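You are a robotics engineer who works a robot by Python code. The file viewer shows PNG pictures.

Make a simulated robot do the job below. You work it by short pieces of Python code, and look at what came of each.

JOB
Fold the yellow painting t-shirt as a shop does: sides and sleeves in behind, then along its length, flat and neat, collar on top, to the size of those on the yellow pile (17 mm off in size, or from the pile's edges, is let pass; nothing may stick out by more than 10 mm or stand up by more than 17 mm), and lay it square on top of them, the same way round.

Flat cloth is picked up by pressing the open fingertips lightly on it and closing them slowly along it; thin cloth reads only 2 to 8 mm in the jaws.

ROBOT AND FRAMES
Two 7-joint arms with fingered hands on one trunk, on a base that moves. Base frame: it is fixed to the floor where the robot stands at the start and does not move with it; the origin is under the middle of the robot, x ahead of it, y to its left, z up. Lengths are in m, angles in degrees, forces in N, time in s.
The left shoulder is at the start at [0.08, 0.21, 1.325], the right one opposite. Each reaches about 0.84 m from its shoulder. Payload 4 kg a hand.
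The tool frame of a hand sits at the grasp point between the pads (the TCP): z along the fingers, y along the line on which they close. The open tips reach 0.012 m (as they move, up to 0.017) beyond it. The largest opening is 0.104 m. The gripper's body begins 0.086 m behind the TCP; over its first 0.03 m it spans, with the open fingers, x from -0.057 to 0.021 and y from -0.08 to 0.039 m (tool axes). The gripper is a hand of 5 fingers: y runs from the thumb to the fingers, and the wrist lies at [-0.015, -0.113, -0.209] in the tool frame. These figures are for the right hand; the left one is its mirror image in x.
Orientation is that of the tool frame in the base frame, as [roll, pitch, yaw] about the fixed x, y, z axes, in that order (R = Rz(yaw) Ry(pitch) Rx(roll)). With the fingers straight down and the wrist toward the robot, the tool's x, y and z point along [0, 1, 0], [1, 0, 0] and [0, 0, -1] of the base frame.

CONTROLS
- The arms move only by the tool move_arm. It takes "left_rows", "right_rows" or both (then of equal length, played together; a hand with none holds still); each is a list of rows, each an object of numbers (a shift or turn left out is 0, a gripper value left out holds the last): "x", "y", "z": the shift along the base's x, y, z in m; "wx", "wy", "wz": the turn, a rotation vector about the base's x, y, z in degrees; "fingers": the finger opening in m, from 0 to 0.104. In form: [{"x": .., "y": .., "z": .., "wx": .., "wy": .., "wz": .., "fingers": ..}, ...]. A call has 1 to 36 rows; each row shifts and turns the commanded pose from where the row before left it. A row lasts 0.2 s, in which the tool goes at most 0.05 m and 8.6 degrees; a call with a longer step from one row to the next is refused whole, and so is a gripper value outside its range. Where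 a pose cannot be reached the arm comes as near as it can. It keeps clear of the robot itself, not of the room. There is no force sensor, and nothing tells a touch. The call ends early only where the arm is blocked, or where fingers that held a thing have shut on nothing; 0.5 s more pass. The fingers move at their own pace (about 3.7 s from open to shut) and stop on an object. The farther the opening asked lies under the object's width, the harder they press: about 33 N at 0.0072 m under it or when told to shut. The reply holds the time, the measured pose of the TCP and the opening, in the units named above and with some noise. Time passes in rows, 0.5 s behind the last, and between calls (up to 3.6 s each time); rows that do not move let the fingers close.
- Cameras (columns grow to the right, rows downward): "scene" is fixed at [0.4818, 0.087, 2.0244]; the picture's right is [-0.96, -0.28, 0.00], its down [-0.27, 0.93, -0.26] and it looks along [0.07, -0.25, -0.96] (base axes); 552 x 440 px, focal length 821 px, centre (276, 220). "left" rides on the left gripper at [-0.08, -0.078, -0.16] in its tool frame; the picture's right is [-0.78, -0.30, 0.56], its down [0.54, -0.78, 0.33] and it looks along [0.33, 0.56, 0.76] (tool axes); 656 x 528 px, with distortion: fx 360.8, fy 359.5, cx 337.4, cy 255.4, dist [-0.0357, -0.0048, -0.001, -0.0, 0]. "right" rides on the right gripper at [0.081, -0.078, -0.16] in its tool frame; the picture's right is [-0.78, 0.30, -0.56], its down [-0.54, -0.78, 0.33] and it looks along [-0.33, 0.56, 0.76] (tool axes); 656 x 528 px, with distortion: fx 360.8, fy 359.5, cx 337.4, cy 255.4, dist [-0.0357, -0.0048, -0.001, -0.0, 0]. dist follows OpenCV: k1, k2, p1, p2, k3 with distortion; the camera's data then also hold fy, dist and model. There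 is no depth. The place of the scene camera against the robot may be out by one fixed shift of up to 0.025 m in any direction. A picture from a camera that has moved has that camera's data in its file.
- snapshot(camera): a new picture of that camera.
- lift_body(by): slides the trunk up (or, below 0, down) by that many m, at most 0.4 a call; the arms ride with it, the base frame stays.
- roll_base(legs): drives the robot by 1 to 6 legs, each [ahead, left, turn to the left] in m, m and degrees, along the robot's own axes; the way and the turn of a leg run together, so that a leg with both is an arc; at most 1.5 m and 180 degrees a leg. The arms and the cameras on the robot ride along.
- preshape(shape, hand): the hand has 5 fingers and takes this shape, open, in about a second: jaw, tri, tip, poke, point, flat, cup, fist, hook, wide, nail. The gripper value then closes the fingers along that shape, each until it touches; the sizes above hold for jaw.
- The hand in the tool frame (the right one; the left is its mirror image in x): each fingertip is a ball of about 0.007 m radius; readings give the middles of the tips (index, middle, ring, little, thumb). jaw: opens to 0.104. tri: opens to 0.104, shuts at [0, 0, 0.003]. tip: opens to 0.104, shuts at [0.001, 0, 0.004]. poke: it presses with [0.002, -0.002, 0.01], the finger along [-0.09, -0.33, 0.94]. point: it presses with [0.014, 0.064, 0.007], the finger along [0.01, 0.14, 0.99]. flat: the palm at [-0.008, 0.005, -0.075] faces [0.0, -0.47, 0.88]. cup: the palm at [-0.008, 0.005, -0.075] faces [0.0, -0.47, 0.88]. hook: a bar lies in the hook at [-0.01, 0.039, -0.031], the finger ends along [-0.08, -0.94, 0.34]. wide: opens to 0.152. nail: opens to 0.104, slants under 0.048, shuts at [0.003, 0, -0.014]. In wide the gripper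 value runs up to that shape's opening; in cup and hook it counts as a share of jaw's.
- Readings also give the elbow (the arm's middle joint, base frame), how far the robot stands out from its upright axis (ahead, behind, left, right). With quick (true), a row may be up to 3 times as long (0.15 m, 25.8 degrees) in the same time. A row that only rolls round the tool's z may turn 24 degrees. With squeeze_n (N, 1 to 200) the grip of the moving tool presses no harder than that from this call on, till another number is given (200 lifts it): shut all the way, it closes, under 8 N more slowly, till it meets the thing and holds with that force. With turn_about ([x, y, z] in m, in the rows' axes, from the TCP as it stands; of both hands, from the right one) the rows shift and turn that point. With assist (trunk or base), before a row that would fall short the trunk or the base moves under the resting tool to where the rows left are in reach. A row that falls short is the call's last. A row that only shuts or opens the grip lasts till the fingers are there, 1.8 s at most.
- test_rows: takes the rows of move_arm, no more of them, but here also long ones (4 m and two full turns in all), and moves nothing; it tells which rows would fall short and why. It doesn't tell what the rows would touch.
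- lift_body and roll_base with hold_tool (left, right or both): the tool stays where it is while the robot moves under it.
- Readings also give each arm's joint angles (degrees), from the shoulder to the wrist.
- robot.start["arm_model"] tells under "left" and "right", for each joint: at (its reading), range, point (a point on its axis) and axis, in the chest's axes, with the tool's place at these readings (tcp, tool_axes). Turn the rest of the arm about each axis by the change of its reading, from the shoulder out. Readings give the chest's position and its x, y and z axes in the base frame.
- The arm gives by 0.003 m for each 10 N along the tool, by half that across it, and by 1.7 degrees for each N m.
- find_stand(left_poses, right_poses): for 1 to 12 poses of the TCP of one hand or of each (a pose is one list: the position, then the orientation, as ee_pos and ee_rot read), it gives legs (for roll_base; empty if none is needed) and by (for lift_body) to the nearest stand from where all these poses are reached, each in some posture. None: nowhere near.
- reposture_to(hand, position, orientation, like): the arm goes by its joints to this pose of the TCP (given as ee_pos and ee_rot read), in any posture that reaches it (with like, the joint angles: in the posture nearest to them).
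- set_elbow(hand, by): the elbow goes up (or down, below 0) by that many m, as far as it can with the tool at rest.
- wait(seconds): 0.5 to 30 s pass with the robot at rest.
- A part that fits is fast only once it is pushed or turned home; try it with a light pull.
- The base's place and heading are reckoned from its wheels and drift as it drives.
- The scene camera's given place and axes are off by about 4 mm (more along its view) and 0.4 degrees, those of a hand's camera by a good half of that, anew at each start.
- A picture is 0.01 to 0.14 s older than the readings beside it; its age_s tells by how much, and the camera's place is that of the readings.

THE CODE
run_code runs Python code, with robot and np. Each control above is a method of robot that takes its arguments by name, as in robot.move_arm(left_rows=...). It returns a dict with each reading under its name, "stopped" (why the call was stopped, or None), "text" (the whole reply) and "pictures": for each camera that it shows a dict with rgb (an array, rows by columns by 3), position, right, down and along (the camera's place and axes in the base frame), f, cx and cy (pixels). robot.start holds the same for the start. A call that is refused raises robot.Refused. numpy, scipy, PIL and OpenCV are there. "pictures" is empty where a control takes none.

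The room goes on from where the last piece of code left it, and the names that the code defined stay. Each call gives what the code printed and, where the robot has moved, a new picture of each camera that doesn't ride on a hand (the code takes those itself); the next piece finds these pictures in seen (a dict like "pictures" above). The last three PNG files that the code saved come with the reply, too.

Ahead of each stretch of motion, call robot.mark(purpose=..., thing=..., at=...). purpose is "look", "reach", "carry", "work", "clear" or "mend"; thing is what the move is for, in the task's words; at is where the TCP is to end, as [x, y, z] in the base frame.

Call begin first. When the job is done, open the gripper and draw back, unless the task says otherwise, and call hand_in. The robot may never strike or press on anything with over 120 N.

Request:
begin()

```text
The code runs in /workdir/runs/start0.
time_s: 0.0
left_ee_pos: [0.4944, 0.1405, 1.1019]
left_ee_rot: [-180.0, -0.1, 90.1]
left_gripper_width: 0.1037
left_shape: jaw
left_fingertips: [[-0.0053, 0.0585, 0.0032], [0.0108, 0.059, 0.0038], [0.0279, 0.06, 0.0001], [0.0426, 0.0566, -0.0188], [-0.0004, -0.0591, 0.002]]
left_joint angles: [-49.4, 43.3, 49.7, 111.8, -30.1, -98.4, -18.9]
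left_elbow: [0.196, 0.051, 1.097]
right_ee_pos: [0.3622, -0.2281, 1.0853]
right_ee_rot: [-179.9, -0.1, 89.9]
right_gripper_width: 0.1037
right_shape: jaw
right_fingertips: [[0.0058, 0.0586, 0.0035], [-0.0112, 0.059, 0.0043], [-0.028, 0.0587, 0.0002], [-0.0429, 0.057, -0.0189], [0.0002, -0.0595, 0.0019]]
right_joint angles: [78.9, 34.6, -77.1, 139.1, 29.5, -102.8, 25.9]
right_elbow: [0.093, -0.377, 1.075]
trunk travel left (down, up): [-0.7, 0.14]
robot x, y, heading: [-0.0026, 0.0026, 0.2]
stands out: [0.57, 0.27, 0.3, 0.45]
chest position: [0.0025, -0.0011, 1.3244]
chest axes: [[1.0, 0.0, -0.0019], [0.0, 1.0, 0.0009], [0.0019, -0.0009, 1.0]]
at 0 s; pictures: scene
```

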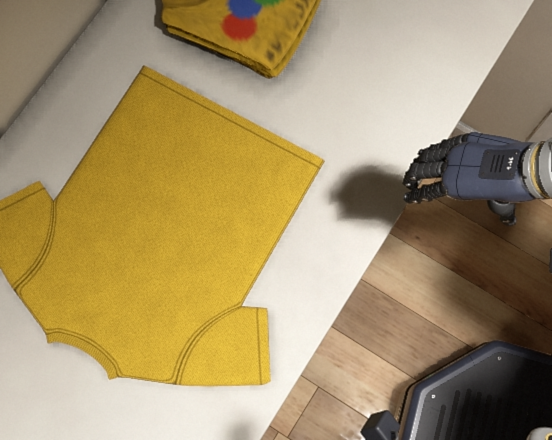

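```python
from PIL import Image
import json
print(robot.start.keys())
for k,v in robot.start.items():
    if k not in('pictures',): print(k, v if k!='text' else '')
P={}
for c in ['scene','left','right']:
    r=robot.snapshot(camera=c)
    p=r['pictures'][c]; P[c]=p
    print(c,{k:v for k,v in p.items() if k!='rgb'})
    im=Image.fromarray(p['rgb'])
    if c=='scene': im=im.resize((1104,880),Image.LANCZOS)
    im.save(c+'.png')
```

```text
dict_keys(['stopped', 'text', 'time_s', 'left_ee_pos', 'left_ee_rot', 'left_gripper_width', 'left_shape', 'left_fingertips', 'left_joint angles', 'left_elbow', 'right_ee_pos', 'right_ee_rot', 'right_gripper_width', 'right_shape', 'right_fingertips', 'right_joint angles', 'right_elbow', 'trunk travel left (down, up)', 'robot x, y, heading', 'stands out', 'chest position', 'chest axes', 'pictures', 'arm_model'])
stopped None
text 
time_s 0.0
left_ee_pos [0.4944, 0.1405, 1.1019]
left_ee_rot [-180.0, -0.1, 90.1]
left_gripper_width 0.1037
left_shape jaw
left_fingertips [[-0.0053, 0.0585, 0.0032], [0.0108, 0.059, 0.0038], [0.0279, 0.06, 0.0001], [0.0426, 0.0566, -0.0188], [-0.0004, -0.0591, 0.002]]
left_joint angles [-49.4, 43.3, 49.7, 111.8, -30.1, -98.4, -18.9]
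left_elbow [0.196, 0.051, 1.097]
right_ee_pos [0.3622, -0.2281, 1.0853]
right_ee_rot [-179.9, -0.1, 89.9]
right_gripper_width 0.1037
right_shape jaw
right_fingertips [[0.0058, 0.0586, 0.0035], [-0.0112, 0.059, 0.0043], [-0.028, 0.0587, 0.0002], [-0.0429, 0.057, -0.0189], [0.0002, -0.0595, 0.0019]]
right_joint angles [78.9, 34.6, -77.1, 139.1, 29.5, -102.8, 25.9]
right_elbow [0.093, -0.377, 1.075]
trunk travel left (down, up) [-0.7, 0.14]
robot x, y, heading [-0.0026, 0.0026, 0.2]
stands out [0.57, 0.27, 0.3, 0.45]
chest position [0.0025, -0.0011, 1.3244]
chest axes [[1.0, 0.0, -0.0019], [0.0, 1.0, 0.0009], [0.0019, -0.0009, 1.0]]
arm_model {'left': {'at': [-49.41, 43.25, 49.71, 111.75, -30.1, -98.43, -18.95], 'range': [[-107.0, 107.0], [-66.0, 124.0], [-147.0, 147.0], [2.0, 147.0], [-164.0, 164.0], [-115.0, 115.0], [-172.0, 172.0]], 'point': [[0.0773, 0.2112, 0.0701], [0.0775, 0.2111, 0.0001], [0.1177, 0.1643, -0.0654], [0.1939, 0.0521, -0.2269], [0.242, 0.0916, -0.1512], [0.3759, 0.1574, -0.012], [0.4182, 0.1574, -0.0678]], 'axis': [[-0.0019, 0.0009, 1.0], [-0.7594, -0.6506, -0.0009], [-0.4472, 0.521, 0.7271], [-0.1306, -0.8422, 0.5231], [-0.6561, -0.3221, -0.6824], [0.2597, -0.9455, 0.1966], [-0.6048, -0.0006, 0.7964]], 'slides': [False, False, False, False, False, False, False], 'tcp': [0.4902, 0.1425, -0.2208], 'tool_axes': [[-0.0012, 1.0, -0.0002], [1.0, 0.0012, 0.0037], [0.0037, -0.0002, -1.0]]}, 'right': {'at': [78.88, 34.55, -77.1, 139.12, 29.48, -102.84, 25.93], 'range': [[-107.0, 107.0], [-66.0, 124.0], [-147.0, 147.0], [2.0, 147.0], [-164.0, 164.0], [-115.0, 115.0], [-172.0, 172.0]], 'point': [[0.0773, -0.2088, 0.0704], [0.0775, -0.2089, 0.0004], [0.0874, -0.259, -0.0736], [0.0909, -0.3762, -0.249], [0.1287, -0.3281, -0.1724], [0.244, -0.2411, -0.0283], [0.2863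, -0.2412, -0.0841]], 'axis': [[0.0019, -0.0009, -1.0], [-0.9812, -0.1928, -0.0017], [0.1109, -0.5572, -0.8229], [-0.0654, -0.8303, 0.5534], [0.5652, 0.4262, 0.7063], [0.3478, -0.8995, 0.2645], [0.6038, -0.0009, -0.7972]], 'slides': [False, False, False, False, False, False, False], 'tcp': [0.358, -0.2263, -0.2373], 'tool_axes': [[0.0009, 1.0, -0.0005], [1.0, -0.0009, 0.0024], [0.0024, -0.0005, -1.0]]}}
scene {'position': array([0.4818, 0.087 , 2.0244]), 'right': array([-0.9611, -0.2761,  0.    ]), 'down': array([-0.2664,  0.9274, -0.2626]), 'along': array([ 0.0725, -0.2524, -0.9649]), 'f': 821.1, 'cx': 276.0, 'cy': 220.0, 'age_s': 0.045}
left {'position': array([0.4165, 0.0591, 1.2613]), 'right': array([-0.2961, -0.7744, -0.5591]), 'down': array([-0.7777,  0.5353, -0.3296]), 'along': array([ 0.5546,  0.3372, -0.7607]), 'f': 360.8, 'cx': 337.4, 'cy': 255.4, 'fy': 359.5, 'dist': array([-0.0357, -0.0048, -0.001 , -0.    ,  0.    ]), 'model': 'radial', 'age_s': 0.05}
right {'position': array([ 0.2851, -0.1478,  1.2456]), 'right': array([ 0.2965, -0.7782,  0.5536]), 'down': array([-0.7783, -0.5328, -0.3322]), 'along': array([ 0.5535, -0.3324, -0.7636]), 'f': 360.8, 'cx': 337.4, 'cy': 255.4, 'fy': 359.5, 'dist': array([-0.0357, -0.0048, -0.001 , -0.    ,  0.    ]), 'model': 'radial', 'age_s': 0.026}
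at 0 s; pictures: scene.png, left.png, right.png
```

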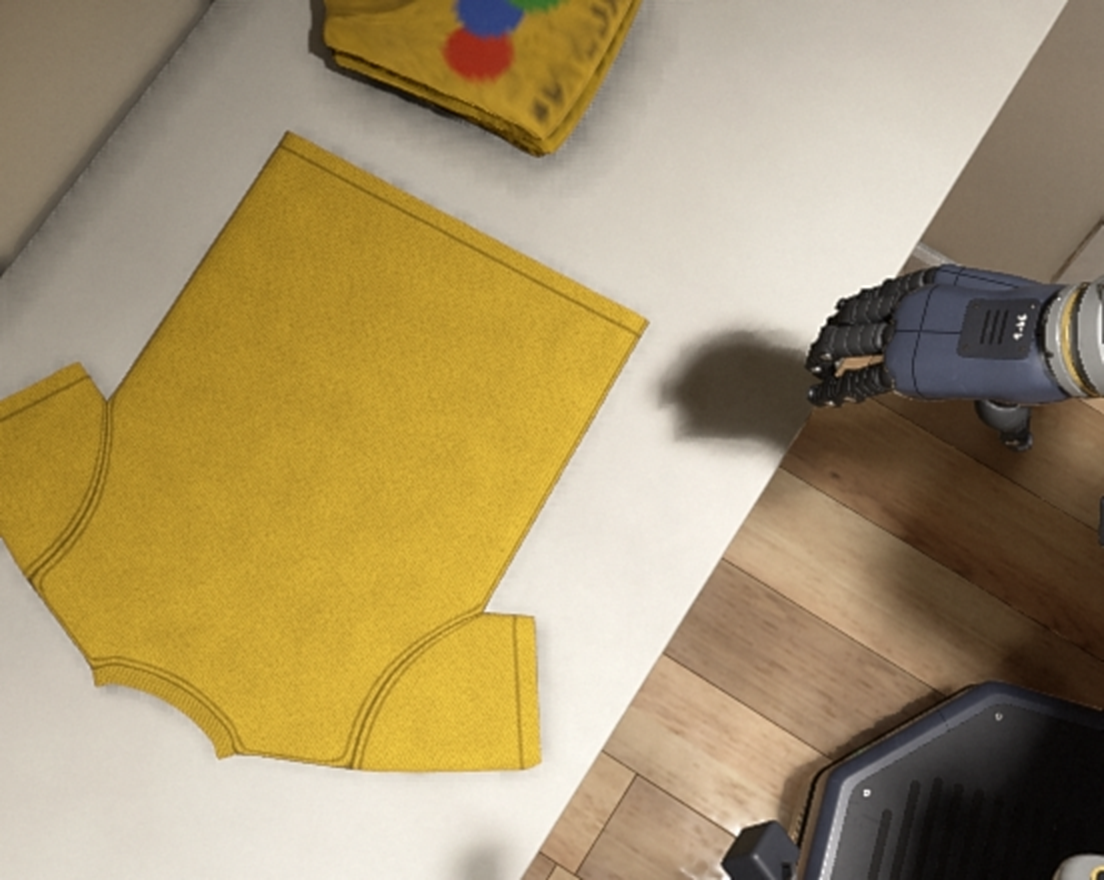

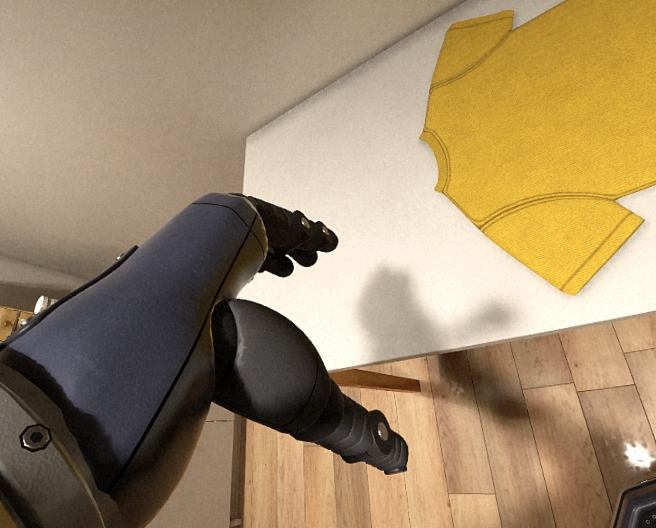

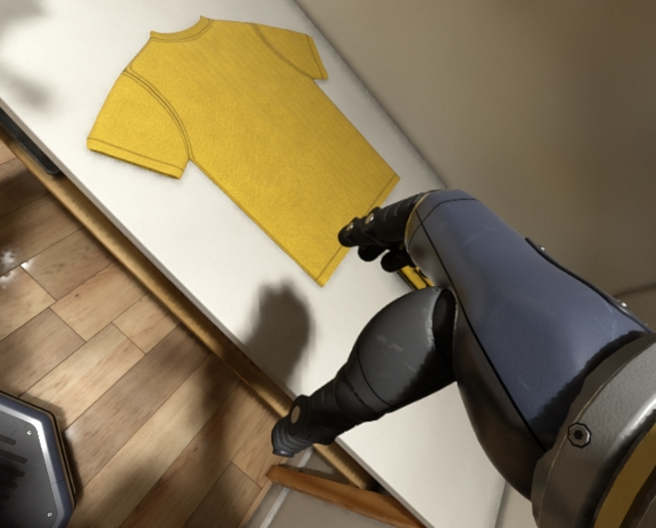

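```python
import cv2
def ray(p,u,v):
    if 'dist' in p and p['dist'] is not None:
        K=np.array([[p['f'],0,p['cx']],[0,p.get('fy',p['f']),p['cy']],[0,0,1.]])
        x,y=cv2.undistortPoints(np.array([[[u,v]]],float),K,np.array(p['dist'],float))[0,0]
    else:
        x=(u-p['cx'])/p['f']; y=(v-p['cy'])/p['f']
    d=np.array(p['right'])*x+np.array(p['down'])*y+np.array(p['along'])
    return np.array(p['position']),d/np.linalg.norm(d)
def onz(p,u,v,z):
    o,d=ray(p,u,v); return o+d*(z-o[2])/d[2]
def proj(p,X):
    X=np.atleast_2d(np.array(X,float))-p['position']
    zc=X@p['along']; x=X@p['right']/zc; y=X@p['down']/zc
    if 'dist' in p and p['dist'] is not None:
        k1,k2,p1,p2,k3=p['dist']; r2=x*x+y*y; s=1+k1*r2+k2*r2**2+k3*r2**3
        x,y=x*s+2*p1*x*y+p2*(r2+2*x*x), y*s+p1*(r2+2*y*y)+2*p2*x*y
        bad=(r2>4)|(zc<=0); x=np.where(bad,-99,x)
    return np.stack([x*p['f']+p['cx'],y*p.get('fy',p['f'])+p['cy']],-1)
def tri(obs):
    A=np.zeros((3,3));b=np.zeros(3);rs=[]
    for p,u,v in obs:
        o,d=ray(p,u,v);M=np.eye(3)-np.outer(d,d);A+=M;b+=M@o;rs.append((o,M))
    X=np.linalg.solve(A,b)
    return X,[round(float(np.linalg.norm(M@(X-o))),4) for o,M in rs]
def ortho(p,z,xr=(0.25,1.05),yr=(-0.8,0.4),res=0.001,grid=True):
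    # picture: up=+x, left=+y
    xs=np.arange(xr[1],xr[0],-res); ys=np.arange(yr[1],yr[0],-res)
    Y,X=np.meshgrid(ys,xs)
    uv=proj(p,np.stack([X.ravel(),Y.ravel(),np.full(X.size,z)],1)).reshape(X.shape+(2,)).astype(np.float32)
    im=cv2.remap(p['rgb'],uv[...,0],uv[...,1],cv2.INTER_CUBIC)
    if grid:
        ov=im.copy()
        for x in np.arange(np.ceil(xr[0]*20)/20,xr[1],0.05):
            r=int(round((xr[1]-x)/res)); cv2.line(ov,(0,r),(im.shape[1],r),(0,90,255),1); cv2.putText(im,'%.2f'%x,(2,r-2),0,0.4,(255,0,0),1);cv2.putText(ov,'%.2f'%x,(2,r-2),0,0.4,(255,0,0),1)
        for y in np.arange(np.ceil(yr[0]*20)/20,yr[1],0.05):
            c=int(round((yr[1]-y)/res)); cv2.line(ov,(c,0),(c,im.shape[0]),(0,90,255),1); cv2.putText(im,'%.2f'%y,(c+2,12),0,0.4,(255,0,0),1);cv2.putText(ov,'%.2f'%y,(c+2,12),0,0.4,(255,0,0),1)
        im=cv2.addWeighted(im,0.7,ov,0.3,0)
    return im
def save(im,n): Image.fromarray(im).save(n)
def crop(p,x0,y0,x1,y1,s,n):
    im=cv2.resize(p['rgb'][y0:y1,x0:x1],None,fx=s,fy=s,interpolation=cv2.INTER_CUBIC); save(im,n); return im
S,L,Rr=P['scene'],P['left'],P['right']
pts={'near sleeve shoulder-tip':[(S,270,382),(L,574,295),(Rr,87,148)],
'near sleeve under':[(S,267,308),(L,644,220),(Rr,180,178)],
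'near armpit':[(S,243,305),(L,616,200),(Rr,190,160)],
'collar near':[(S,110,379),(L,437,191),(Rr,151,31)],
'collar far':[(S,48,342),(L,420,137),(Rr,202,16)],
'far sleeve under':[(S,39.5,181),(L,514,10),(Rr,327,79)],
'hem near':[(S,324.5,161),(Rr,323,286)],
'hem far':[(S,143.5,65),(Rr,400,178)],
'far sleeve tip':[(L,452,23),(Rr,311,35)]}
for k,o in pts.items():
    X,e=tri(o); print(k,X.round(4),e, (tri(o[1:])[0].round(4) if len(o)==3 else ''))
```

```text
near sleeve shoulder-tip [0.517  0.0092 0.8198] [0.0039, 0.005, 0.0035] [0.5227 0.0115 0.8093]
near sleeve under [ 0.5507 -0.0899  0.822 ] [0.0055, 0.0061, 0.0024] [ 0.5564 -0.0884  0.8127]
near armpit [ 0.5858 -0.0852  0.8185] [0.0051, 0.0056, 0.0017] [ 0.5921 -0.0837  0.8092]
collar near [0.7385 0.0688 0.8143] [0.0021, 0.0046, 0.0031] [0.7442 0.0714 0.808 ]
collar far [0.8447 0.044  0.8119] [0.003, 0.0046, 0.0019] [0.8576 0.0476 0.8007]
far sleeve under [ 0.944  -0.183   0.8104] [0.0065, 0.0042, 0.0025] [ 0.9501 -0.1811  0.8058]
hem near [ 0.5263 -0.3294  0.8332] [0.0055, 0.0055] 
hem far [ 0.8505 -0.4129  0.8114] [0.007, 0.007] 
far sleeve tip [ 1.0209 -0.1068  0.811 ] [0.0007, 0.0007]
at 0 s; pictures: none, as the robot has not moved
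```

```python
for c in P: save(ortho(P[c],0.81,xr=(0.3,1.15),yr=(-0.85,0.35)),'o_'+c+'.png')
```

```text
at 0 s; pictures: o_scene.png, o_left.png, o_right.png
```

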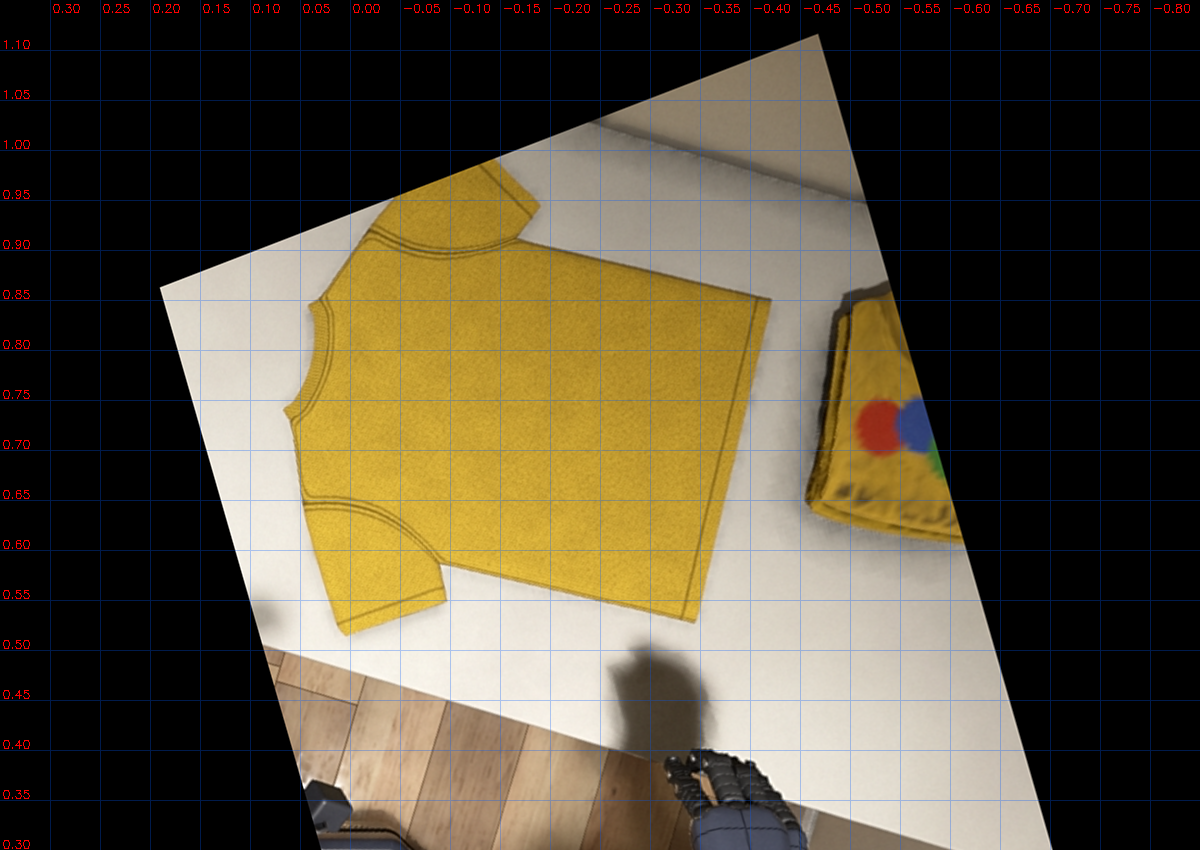

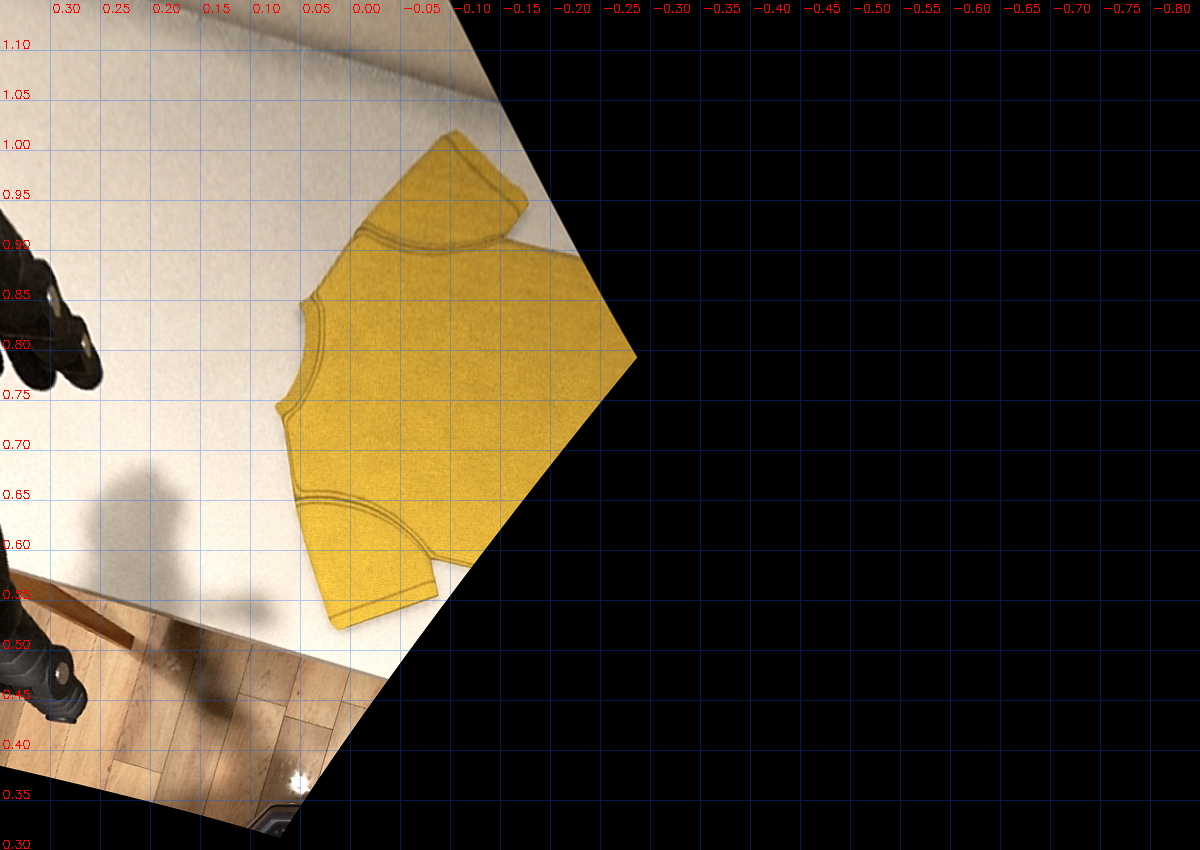

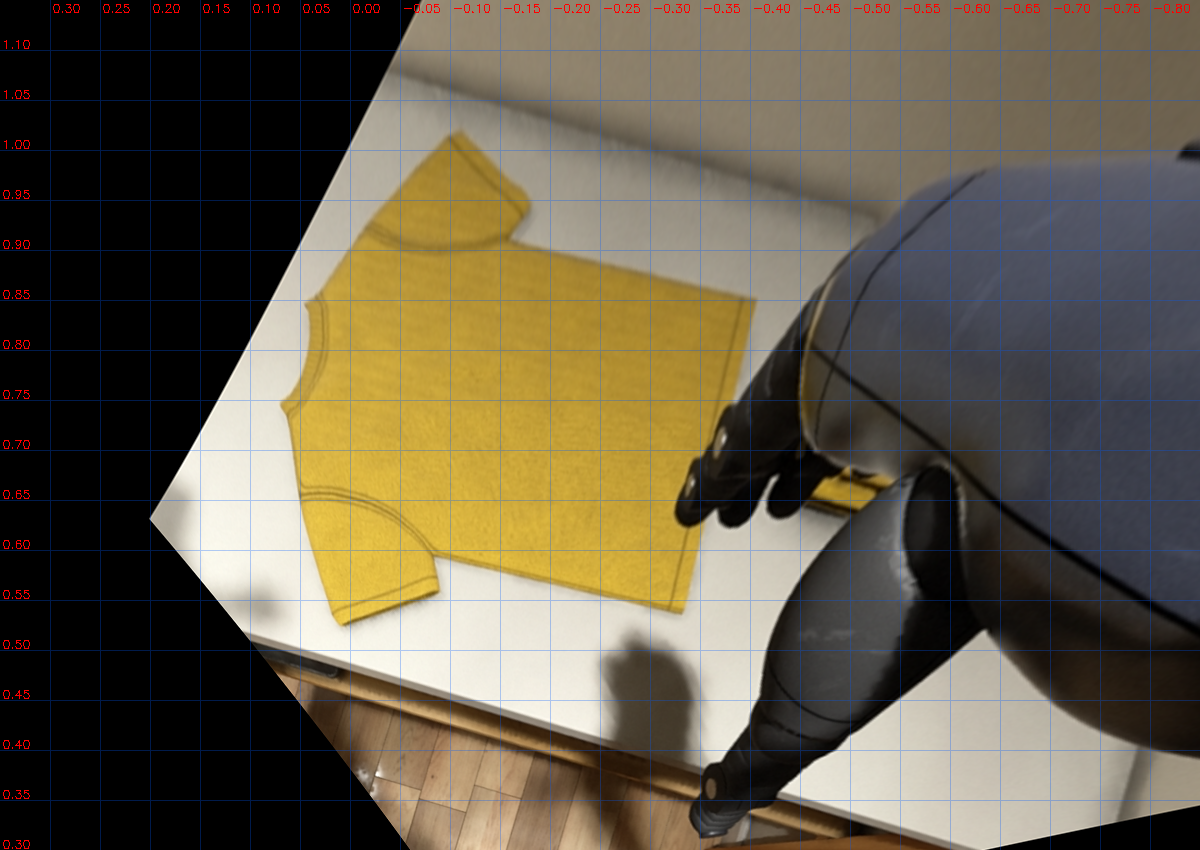

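```python
import time
crop(S,130,0,350,110,5,'a.png')
crop(S,340,300,552,440,5,'b.png')
crop(Rr,0,0,330,528,2,'c.png')
for yaw in (-14,):
    c,s=np.cos(np.radians(yaw)),np.sin(np.radians(yaw))
    print(robot.find_stand(left_poses=[[0.975,-0.13,0.822,180,0,90+yaw],[0.70,-0.06,0.83,180,0,90+yaw]],right_poses=[[0.84,-0.39,0.822,180,0,90+yaw],[0.72,-0.36,0.83,180,0,90+yaw]]))
    print(robot.find_stand(left_poses=[[0.55,-0.02,0.822,180,0,90+yaw],[0.85,-0.1,0.83,180,0,90+yaw]],right_poses=[[0.55,-0.32,0.822,180,0,90+yaw],[0.67,-0.35,0.83,180,0,90+yaw]]))
```

```text
{'stopped': None, 'text': 'legs: [[0.375, -0.15, 0.0]]\nby: -0.1', 'legs': [[0.375, -0.15, 0.0]], 'by': -0.1, 'pictures': {}}
{'stopped': None, 'text': 'legs: [[0.3, -0.15, 0.0]]\nby: 0.0', 'legs': [[0.3, -0.15, 0.0]], 'by': 0.0, 'pictures': {}}
at 0 s; pictures: scene, a.png, b.png, c.png
```

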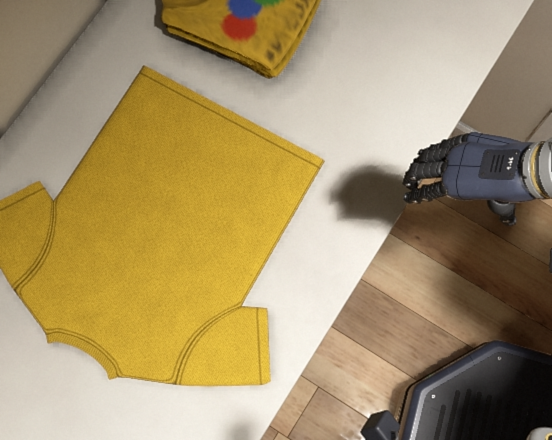

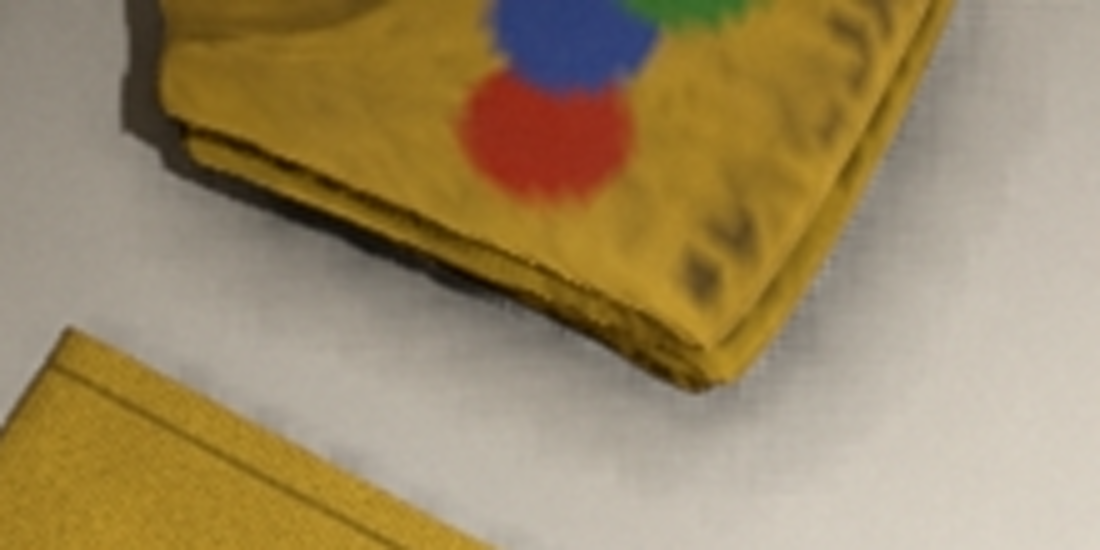

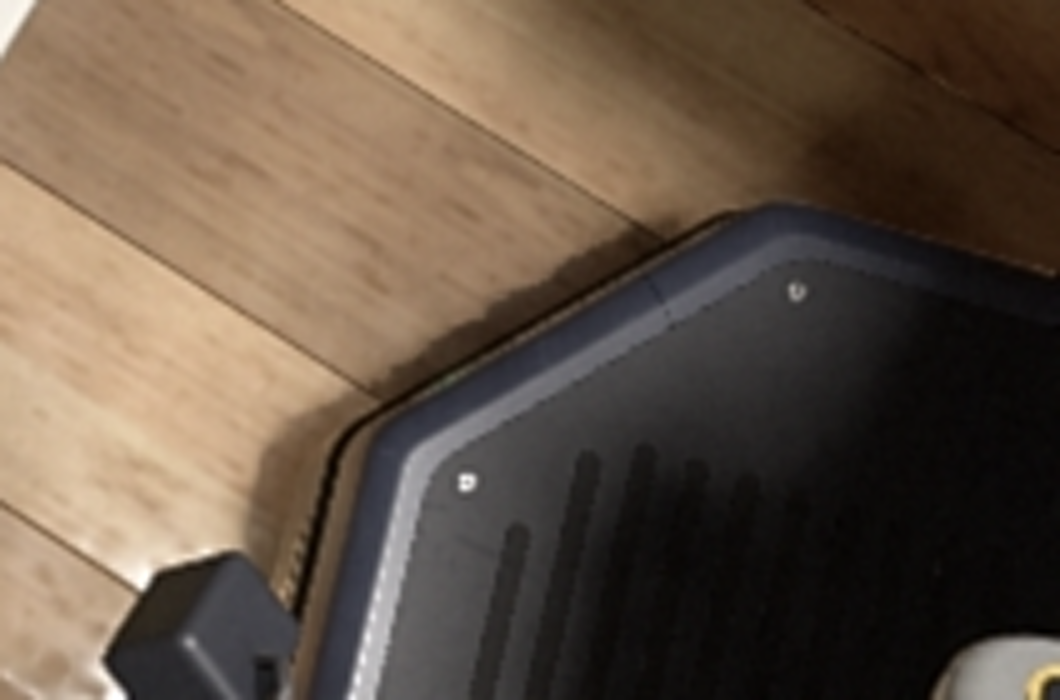

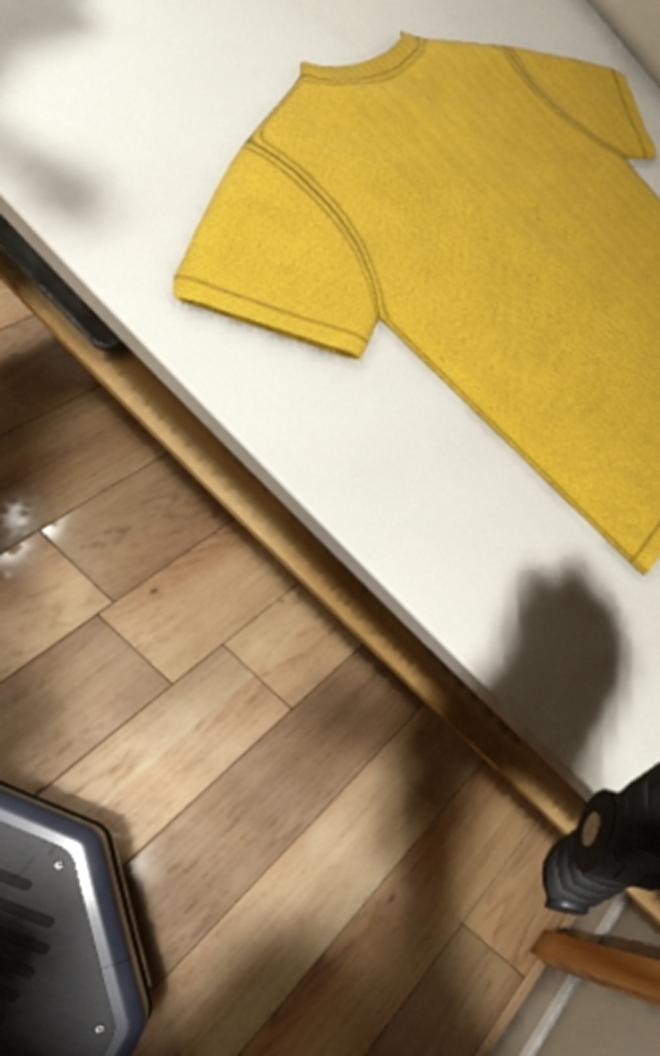

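```python
print(tri([(S,433.4,396.4),(Rr,29.5,432.5)]), tri([(S,499.4,358.2),(Rr,49.5,514.5)]))
zb=tri([(S,433.4,396.4),(Rr,29.5,432.5)])[0][2]
save(ortho(S,zb,xr=(-0.3,0.6),yr=(-0.5,0.4)),'a.png')
from scipy.spatial.transform import Rotation as Rot
from scipy.optimize import least_squares
AM=robot.start['arm_model']
def fk(h,q):
    m=AM[h]; Rm=np.eye(3); t=np.zeros(3); pts=[]
    for i in range(7):
        a=np.array(m['axis'][i]); a=a/np.linalg.norm(a); p=np.array(m['point'][i])
        pts.append(Rm@p+t)
        Ri=Rot.from_rotvec(a*np.radians(q[i]-m['at'][i])).as_matrix()
        t=Rm@(p-Ri@p)+t; Rm=Rm@Ri
    return Rm@np.array(m['tcp'])+t, Rm@np.array(m['tool_axes']).T, np.array(pts)
def ik(h,pos,Rt,q0=None,w=0.0005):
    m=AM[h]; lo,hi=np.array(m['range']).T
    q0=np.array(m['at'] if q0 is None else q0,float)
    def f(q):
        p,Rm,_=fk(h,q)
        return np.r_[(p-pos)*100,Rot.from_matrix(Rm@Rt.T).as_rotvec()*20,(q-q0)*w]
    r=least_squares(f,np.clip(q0,lo+3.1,hi-3.1),bounds=(lo+3,hi-3))
    p,Rm,pts=fk(h,r.x)
    return r.x,np.linalg.norm(p-pos),np.degrees(np.linalg.norm(Rot.from_matrix(Rm@Rt.T).as_rotvec())),pts
def RT(yaw=0,tilt=0,side=0):
    # yaw: heading of tool y (thumb->fingers); tilt>0: the fingers point ahead along tool y; side: about tool y
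    return Rot.from_euler('z',yaw,degrees=True).as_matrix()@Rot.from_euler('y',-tilt,degrees=True).as_matrix()@Rot.from_euler('x',side,degrees=True).as_matrix()@np.array([[0,1,0],[1,0,0],[0,0,-1.]])
for H in (1.325,1.225,1.15):
  for x in (0.25,0.3,0.4,0.6,0.7,0.74,0.78):
    q,e,a,pts=ik('left',np.array([x,0.15,0.82-H]),RT())
    print(H,x,q.round(0),round(e,4),round(a,1),(pts[3]+[0,0,H]).round(2))
```

```text
(array([ 0.20860533, -0.0901115 ,  0.34322005]), [0.0055, 0.0055]) (array([ 0.10867721, -0.19344454,  0.38429317]), [0.007, 0.007])
1.325 0.25 [-28. -42.  -3. 111. -31. -41.  48.] 0.0 0.0 [-0.11  0.31  1.11]
1.325 0.3 [-34. -33.   5. 108. -22. -45.  42.] 0.0 0.0 [-0.07  0.31  1.08]
1.325 0.4 [-45. -15.  25.  98. -10. -50.  27.] 0.0 0.0 [0.01 0.27 1.04]
1.325 0.6 [-36.  33.  57.  57. -19. -43. -14.] 0.0 0.0 [0.19 0.11 1.07]
1.325 0.7 [-11.  55.  44.  14. -39. -28.   0.] 0.0 0.0 [0.31 0.15 1.14]
1.325 0.74 [ -7.  59.  58.   5. -60. -22.   6.] 0.0206 3.4 [0.33 0.16 1.16]
1.325 0.78 [ -7.  61.  86.   5. -87. -17.   5.] 0.0483 7.1 [0.33 0.16 1.18]
1.225 0.25 [-104.   70.  144.  132.   -9.  -52.  -62.] 0.0204 7.0 [-0.   -0.06  1.14]
1.225 0.3 [-38. -33.   9. 128. -16. -63.  35.] 0.0 0.0 [-0.07  0.32  0.99]
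1.225 0.4 [-48. -12.  31. 115.  -6. -70.  20.] 0.0 0.0 [0.02 0.26 0.93]
1.225 0.6 [-40.  37.  55.  74. -21. -60. -15.] 0.0 0.0 [0.2  0.09 0.98]
1.225 0.7 [-22.  54.  49.  41. -31. -49. -11.] 0.0 0.0 [0.29 0.11 1.04]
1.225 0.74 [-12.  63.  44.  19. -38. -41.  -2.] 0.0 0.0 [0.33 0.14 1.08]
1.225 0.78 [ -7.  69.  52.   5. -53. -32.   5.] 0.0157 3.4 [0.35 0.16 1.11]
1.15 0.25 [-104.   83.  144.  144.   -3.  -51.  -73.] 0.007 2.0 [-0.01 -0.08  1.13]
1.15 0.3 [-43. -27.  15. 140. -12. -82.  30.] 0.0 0.0 [-0.04  0.31  0.89]
1.15 0.4 [-54.  -2.  41. 124.  -7. -86.  12.] 0.0 0.0 [0.05 0.22 0.85]
1.15 0.6 [-39.  43.  53.  81. -25. -72. -16.] 0.0 0.0 [0.22 0.07 0.92]
1.15 0.7 [-24.  58.  47.  51. -31. -60. -12.] 0.0 0.0 [0.3  0.1  0.98]
1.15 0.74 [-17.  65.  45.  33. -35. -53.  -7.] 0.0 0.0 [0.33 0.12 1.01]
1.15 0.78 [ -6.  76.  41.   5. -43. -42.   4.] 0.003 0.8 [0.36 0.17 1.06]
at 0 s; pictures: a.png
```

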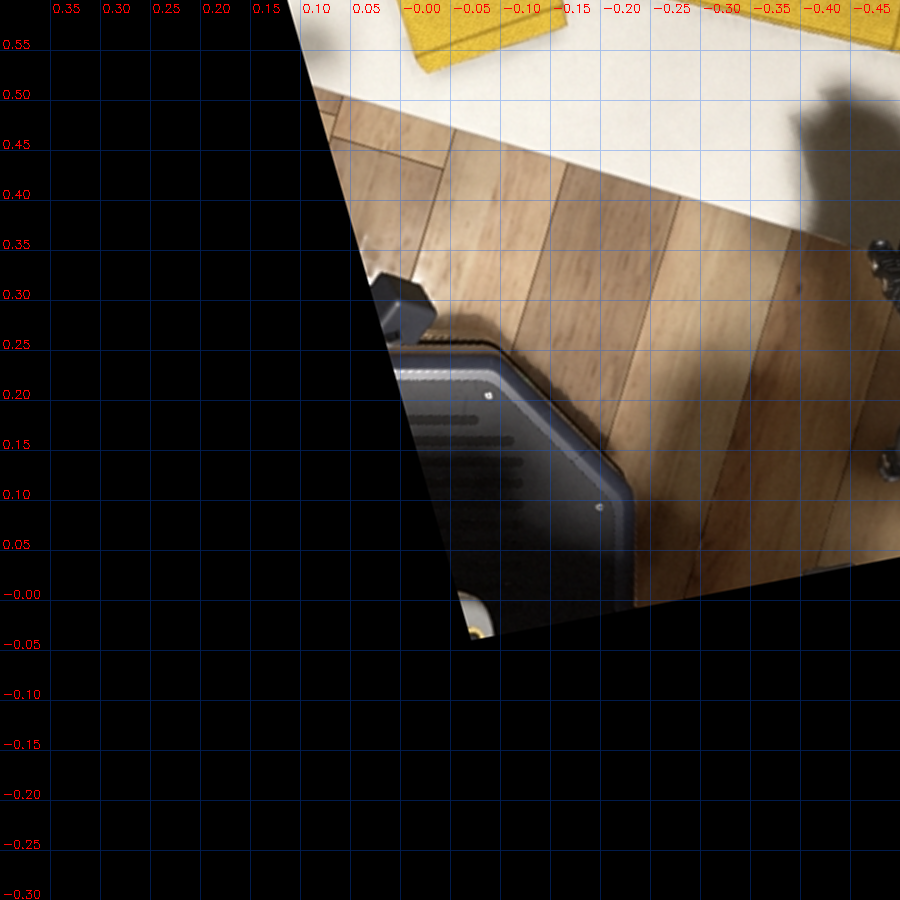

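```python
def uv_(X,a=-16.1):
    c,s=np.cos(np.radians(a)),np.sin(np.radians(a)); return np.array([c*X[0]+s*X[1],-s*X[0]+c*X[1]]).round(3)
for nm,p,u,v in [('wall foot',S,458,135),('wall foot',S,552,153),('wall foot R',Rr,247,520),('wall foot R',Rr,295,462),('leg foot R',Rr,268,474),('leg foot L',L,420,386)]:
    X=onz(p,u,v,0.0); print(nm,X.round(3),uv_(X))
for nm,p,u,v in [('table right end',Rr,505,480),('table right end',Rr,492,525),('table left far',L,247,137),('table left',L,244,190)]:
    X=onz(p,u,v,0.81); print(nm,X.round(3),uv_(X))
crop(S,400,0,552,200,4,'a.png');crop(Rr,200,380,560,528,3,'b.png')
```

```text
wall foot [ 0.238 -0.797  0.   ] [ 0.45 -0.7 ]
wall foot [-0.009 -0.816  0.   ] [ 0.217 -0.787]
wall foot R [ 0.165 -0.724  0.   ] [ 0.359 -0.65 ]
wall foot R [ 0.363 -0.818  0.   ] [ 0.576 -0.685]
leg foot R [ 0.301 -0.737  0.   ] [ 0.494 -0.625]
leg foot L [0.668 0.502 0.   ] [0.503 0.667]
table right end [ 0.404 -0.787  0.81 ] [ 0.607 -0.644]
table right end [ 0.33 -0.76  0.81] [ 0.528 -0.639]
table left far [1.2   0.373 0.81 ] [1.05  0.691]
table left [1.045 0.417 0.81 ] [0.888 0.691]
at 0 s; pictures: a.png, b.png
```

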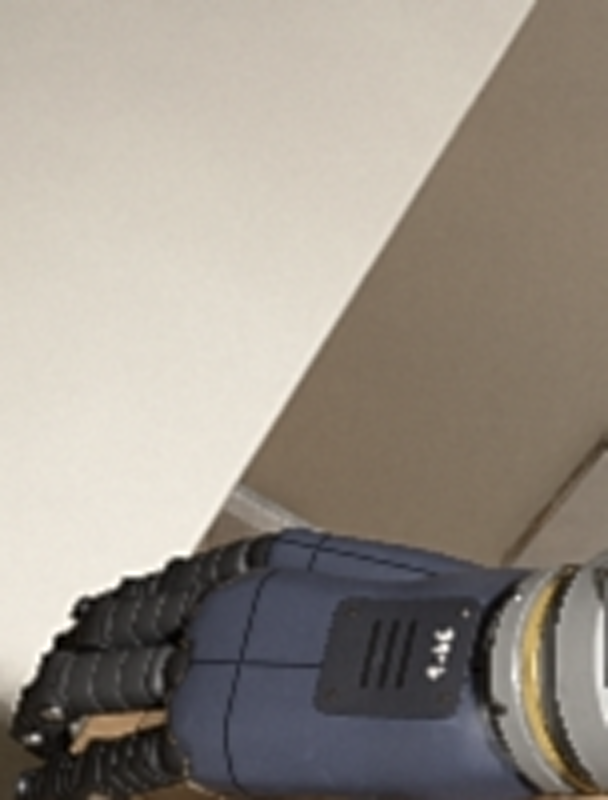

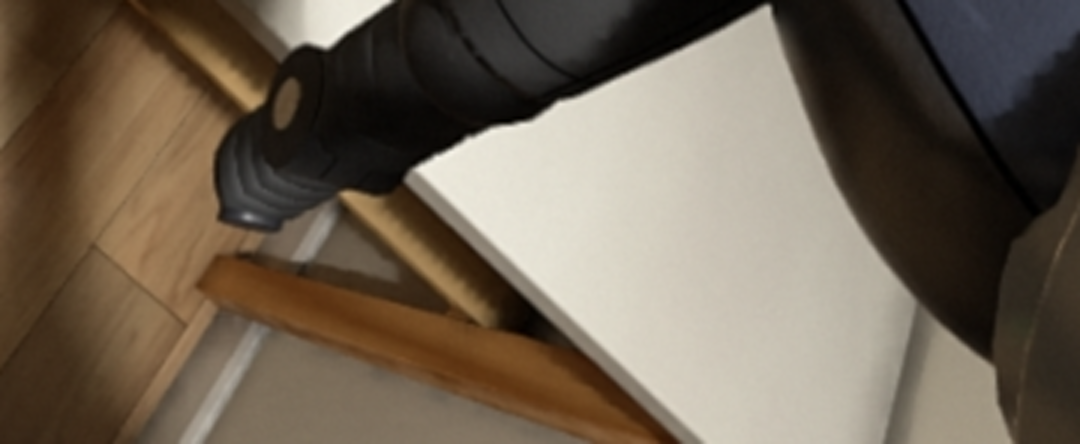

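```python
def show(r,keys=('ee_pos','ee_rot','gripper_width','elbow')):
    print('stopped',r.get('stopped'),'t',r.get('time_s'),'base',r.get('robot x, y, heading'),'out',r.get('stands out'),'chest',r.get('chest position'))
    for h in('left','right'):
        print(' ',h,*[r.get(h+'_'+k) for k in keys])
HIST=[]
def snaps(cams=('scene','left','right')):
    o={c:robot.snapshot(camera=c)['pictures'][c] for c in cams}; HIST.append(o); return o
robot.mark(purpose='reach',thing='yellow t-shirt',at=[0.53,-0.40,1.085])
r=robot.roll_base(legs=[[0.131,-0.085,-13.3]]); show(r); last=r
Q1=snaps()
save(Q1['left']['rgb'],'a.png');save(Q1['right']['rgb'],'b.png')
```

```text
stopped None t 2.0 base [0.1201, -0.0967, -13.1] out [0.57, 0.27, 0.3, 0.45] chest [0.1241, -0.1023, 1.3244]
  left [0.6354, -0.0764, 1.1017] [-179.9, -0.2, 76.9] 0.1037 [0.324, -0.095, 1.097]
  right [0.4223, -0.4054, 1.085] [-179.8, -0.1, 76.7] 0.1037 [0.126, -0.488, 1.075]
at 2 s; pictures: scene, a.png, b.png
```

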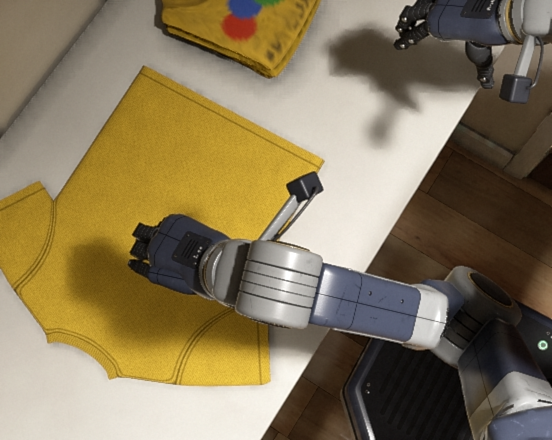

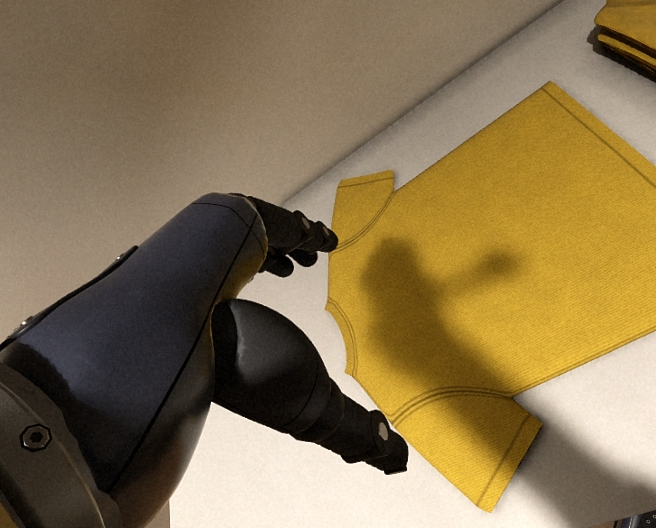

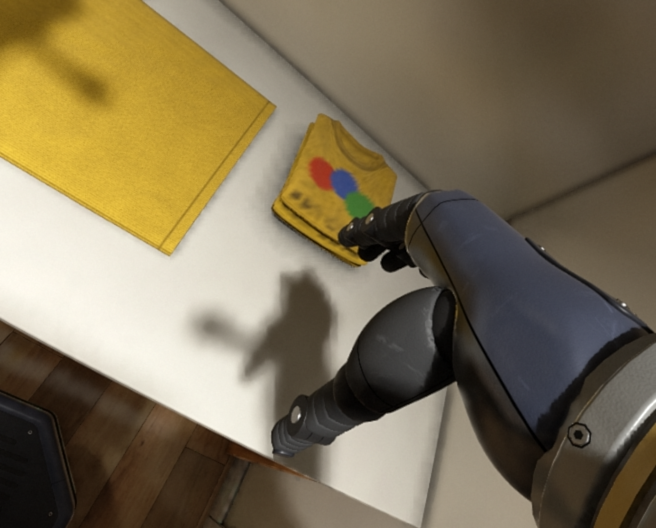

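```python
crop(Q1['right'],255,100,415,280,6,'a.png')
crop(Q1['left'],556,0,656,100,8,'b.png')
TH=-13.3
def B(u,v,z=0.0,a=None):
    a=np.radians(TH if a is None else a); c,s=np.cos(a),np.sin(a); return np.array([c*u-s*v,s*u+c*v,z])
def U(X,a=None):
    a=np.radians(TH if a is None else a); c,s=np.cos(a),np.sin(a); return np.array([c*X[0]+s*X[1],-s*X[0]+c*X[1],X[2] if len(X)>2 else 0])
def orth(p,z,ur=(0.42,1.08),vr=(-0.55,0.32),res=0.001,grid=0.05,a=None):
    us=np.arange(ur[1],ur[0],-res); vs=np.arange(vr[1],vr[0],-res)
    V,Uu=np.meshgrid(vs,us); X=B(Uu.ravel(),V.ravel(),np.full(Uu.size,z),a).T
    uv=proj(p,X).reshape(Uu.shape+(2,)).astype(np.float32)
    im=cv2.remap(p['rgb'],uv[...,0],uv[...,1],cv2.INTER_CUBIC)
    if grid:
        ov=im.copy()
        for x in np.arange(np.ceil(ur[0]/grid)*grid,ur[1],grid):
            r=int(round((ur[1]-x)/res)); cv2.line(ov,(0,r),(im.shape[1],r),(0,90,255),1)
            for I in(im,ov): cv2.putText(I,'%.2f'%x,(2,r-2),0,0.4,(255,0,0),1)
        for y in np.arange(np.ceil(vr[0]/grid)*grid,vr[1],grid):
            c=int(round((vr[1]-y)/res)); cv2.line(ov,(c,0),(c,im.shape[0]),(0,90,255),1)
            for I in(im,ov): cv2.putText(I,'%.2f'%y,(c+2,12),0,0.4,(255,0,0),1)
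        im=cv2.addWeighted(im,0.72,ov,0.28,0)
    return im
save(np.hstack([orth(p,0.85,(0.68,1.0),(-0.52,-0.22),0.0006) for p in (Q1['right'],Q1['scene'])]),'c.png')
```

```text
at 2 s; pictures: a.png, b.png, c.png
```

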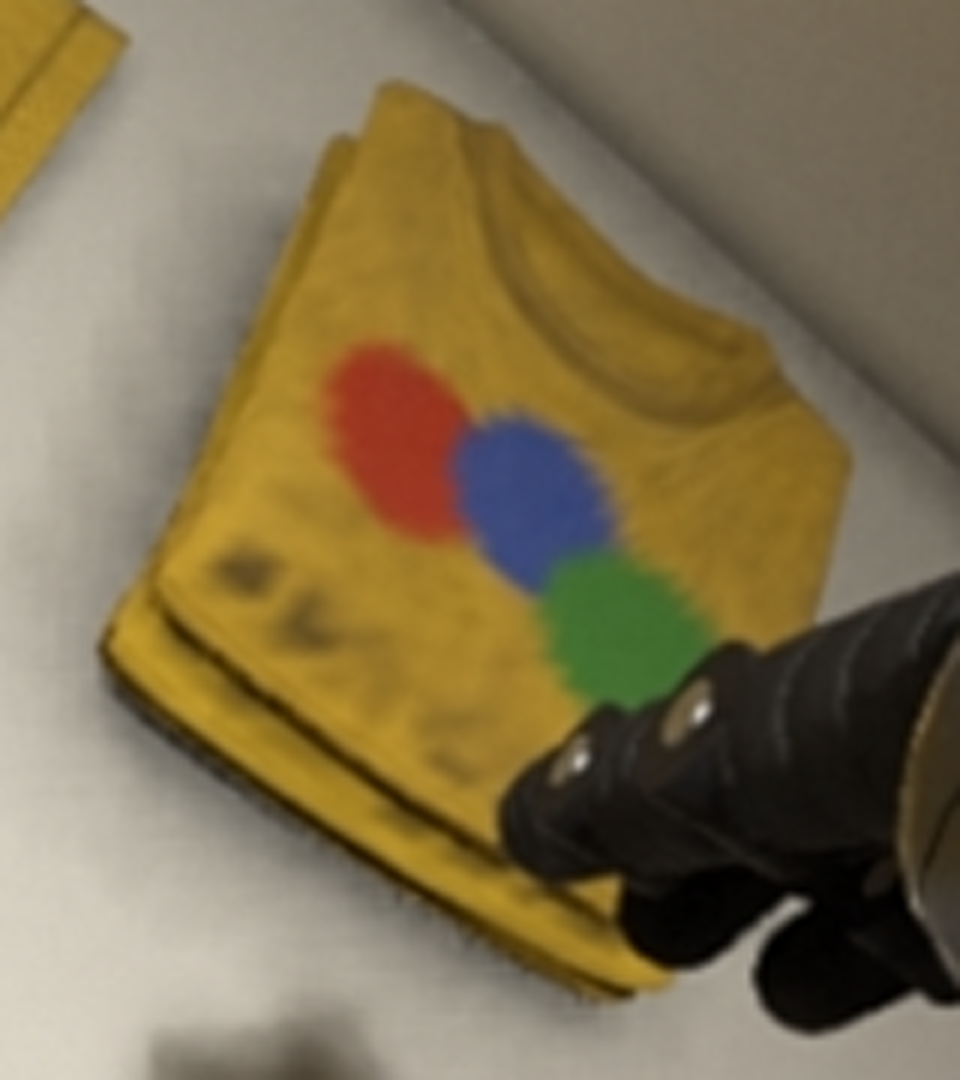

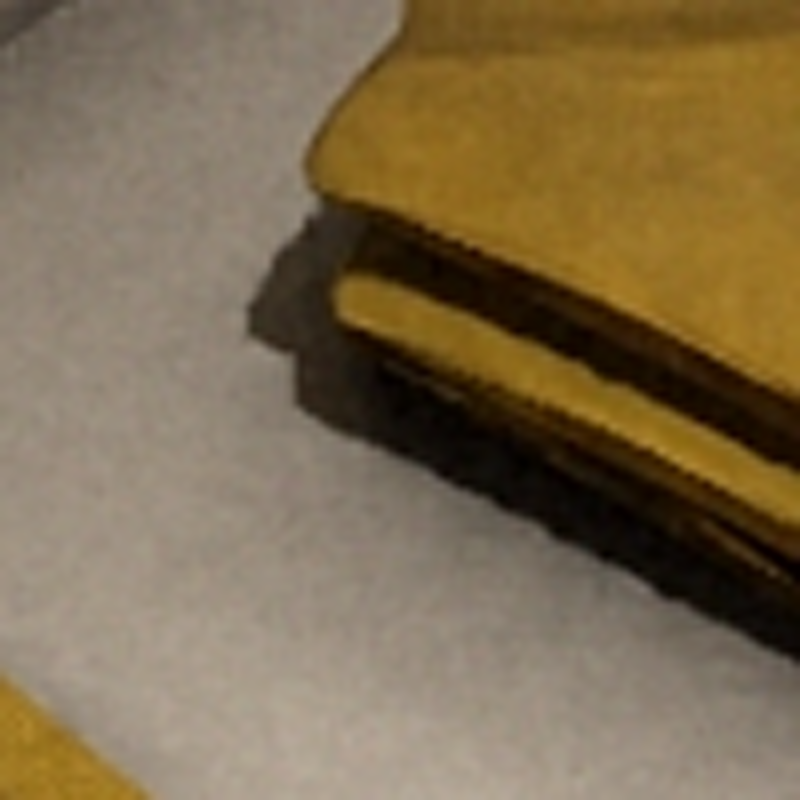

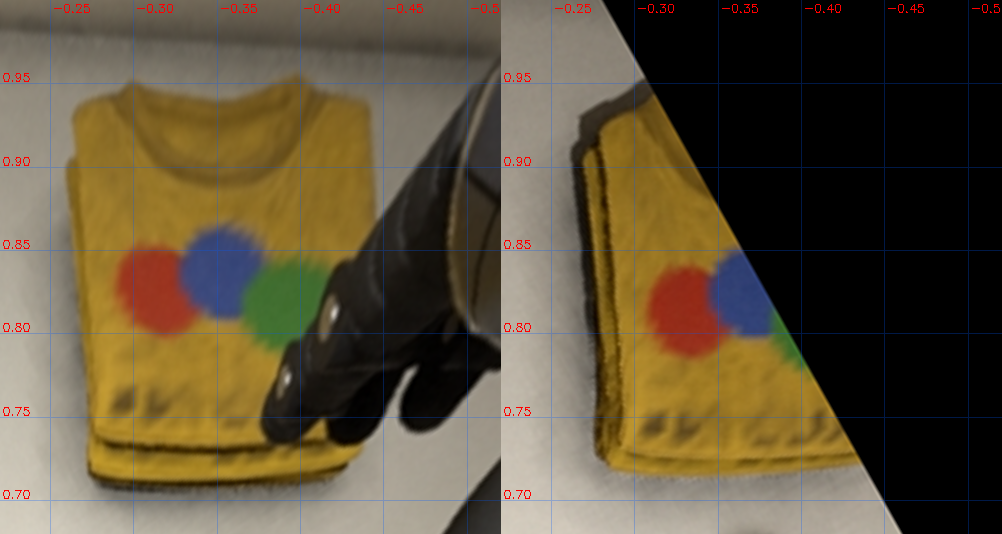

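```python
robot.mark(purpose='reach',thing='yellow t-shirt',at=[0.42,-0.405,0.985])
r=robot.lift_body(by=-0.10); show(r); last=r
Q2=snaps()
save(cv2.resize(Q2['left']['rgb'],None,fx=1.6,fy=1.6,interpolation=cv2.INTER_CUBIC),'a.png');save(cv2.resize(Q2['right']['rgb'],None,fx=1.6,fy=1.6,interpolation=cv2.INTER_CUBIC),'b.png')
```

```text
stopped None t 3.8 base [0.12, -0.0965, -13.1] out [0.57, 0.27, 0.3, 0.45] chest [0.1233, -0.1012, 1.2247]
  left [0.6349, -0.076, 1.003] [-180.0, -0.1, 76.9] 0.1037 [0.325, -0.095, 0.998]
  right [0.4216, -0.4045, 0.986] [-179.9, -0.1, 76.8] 0.1037 [0.126, -0.489, 0.975]
at 4 s; pictures: scene, a.png, b.png
```

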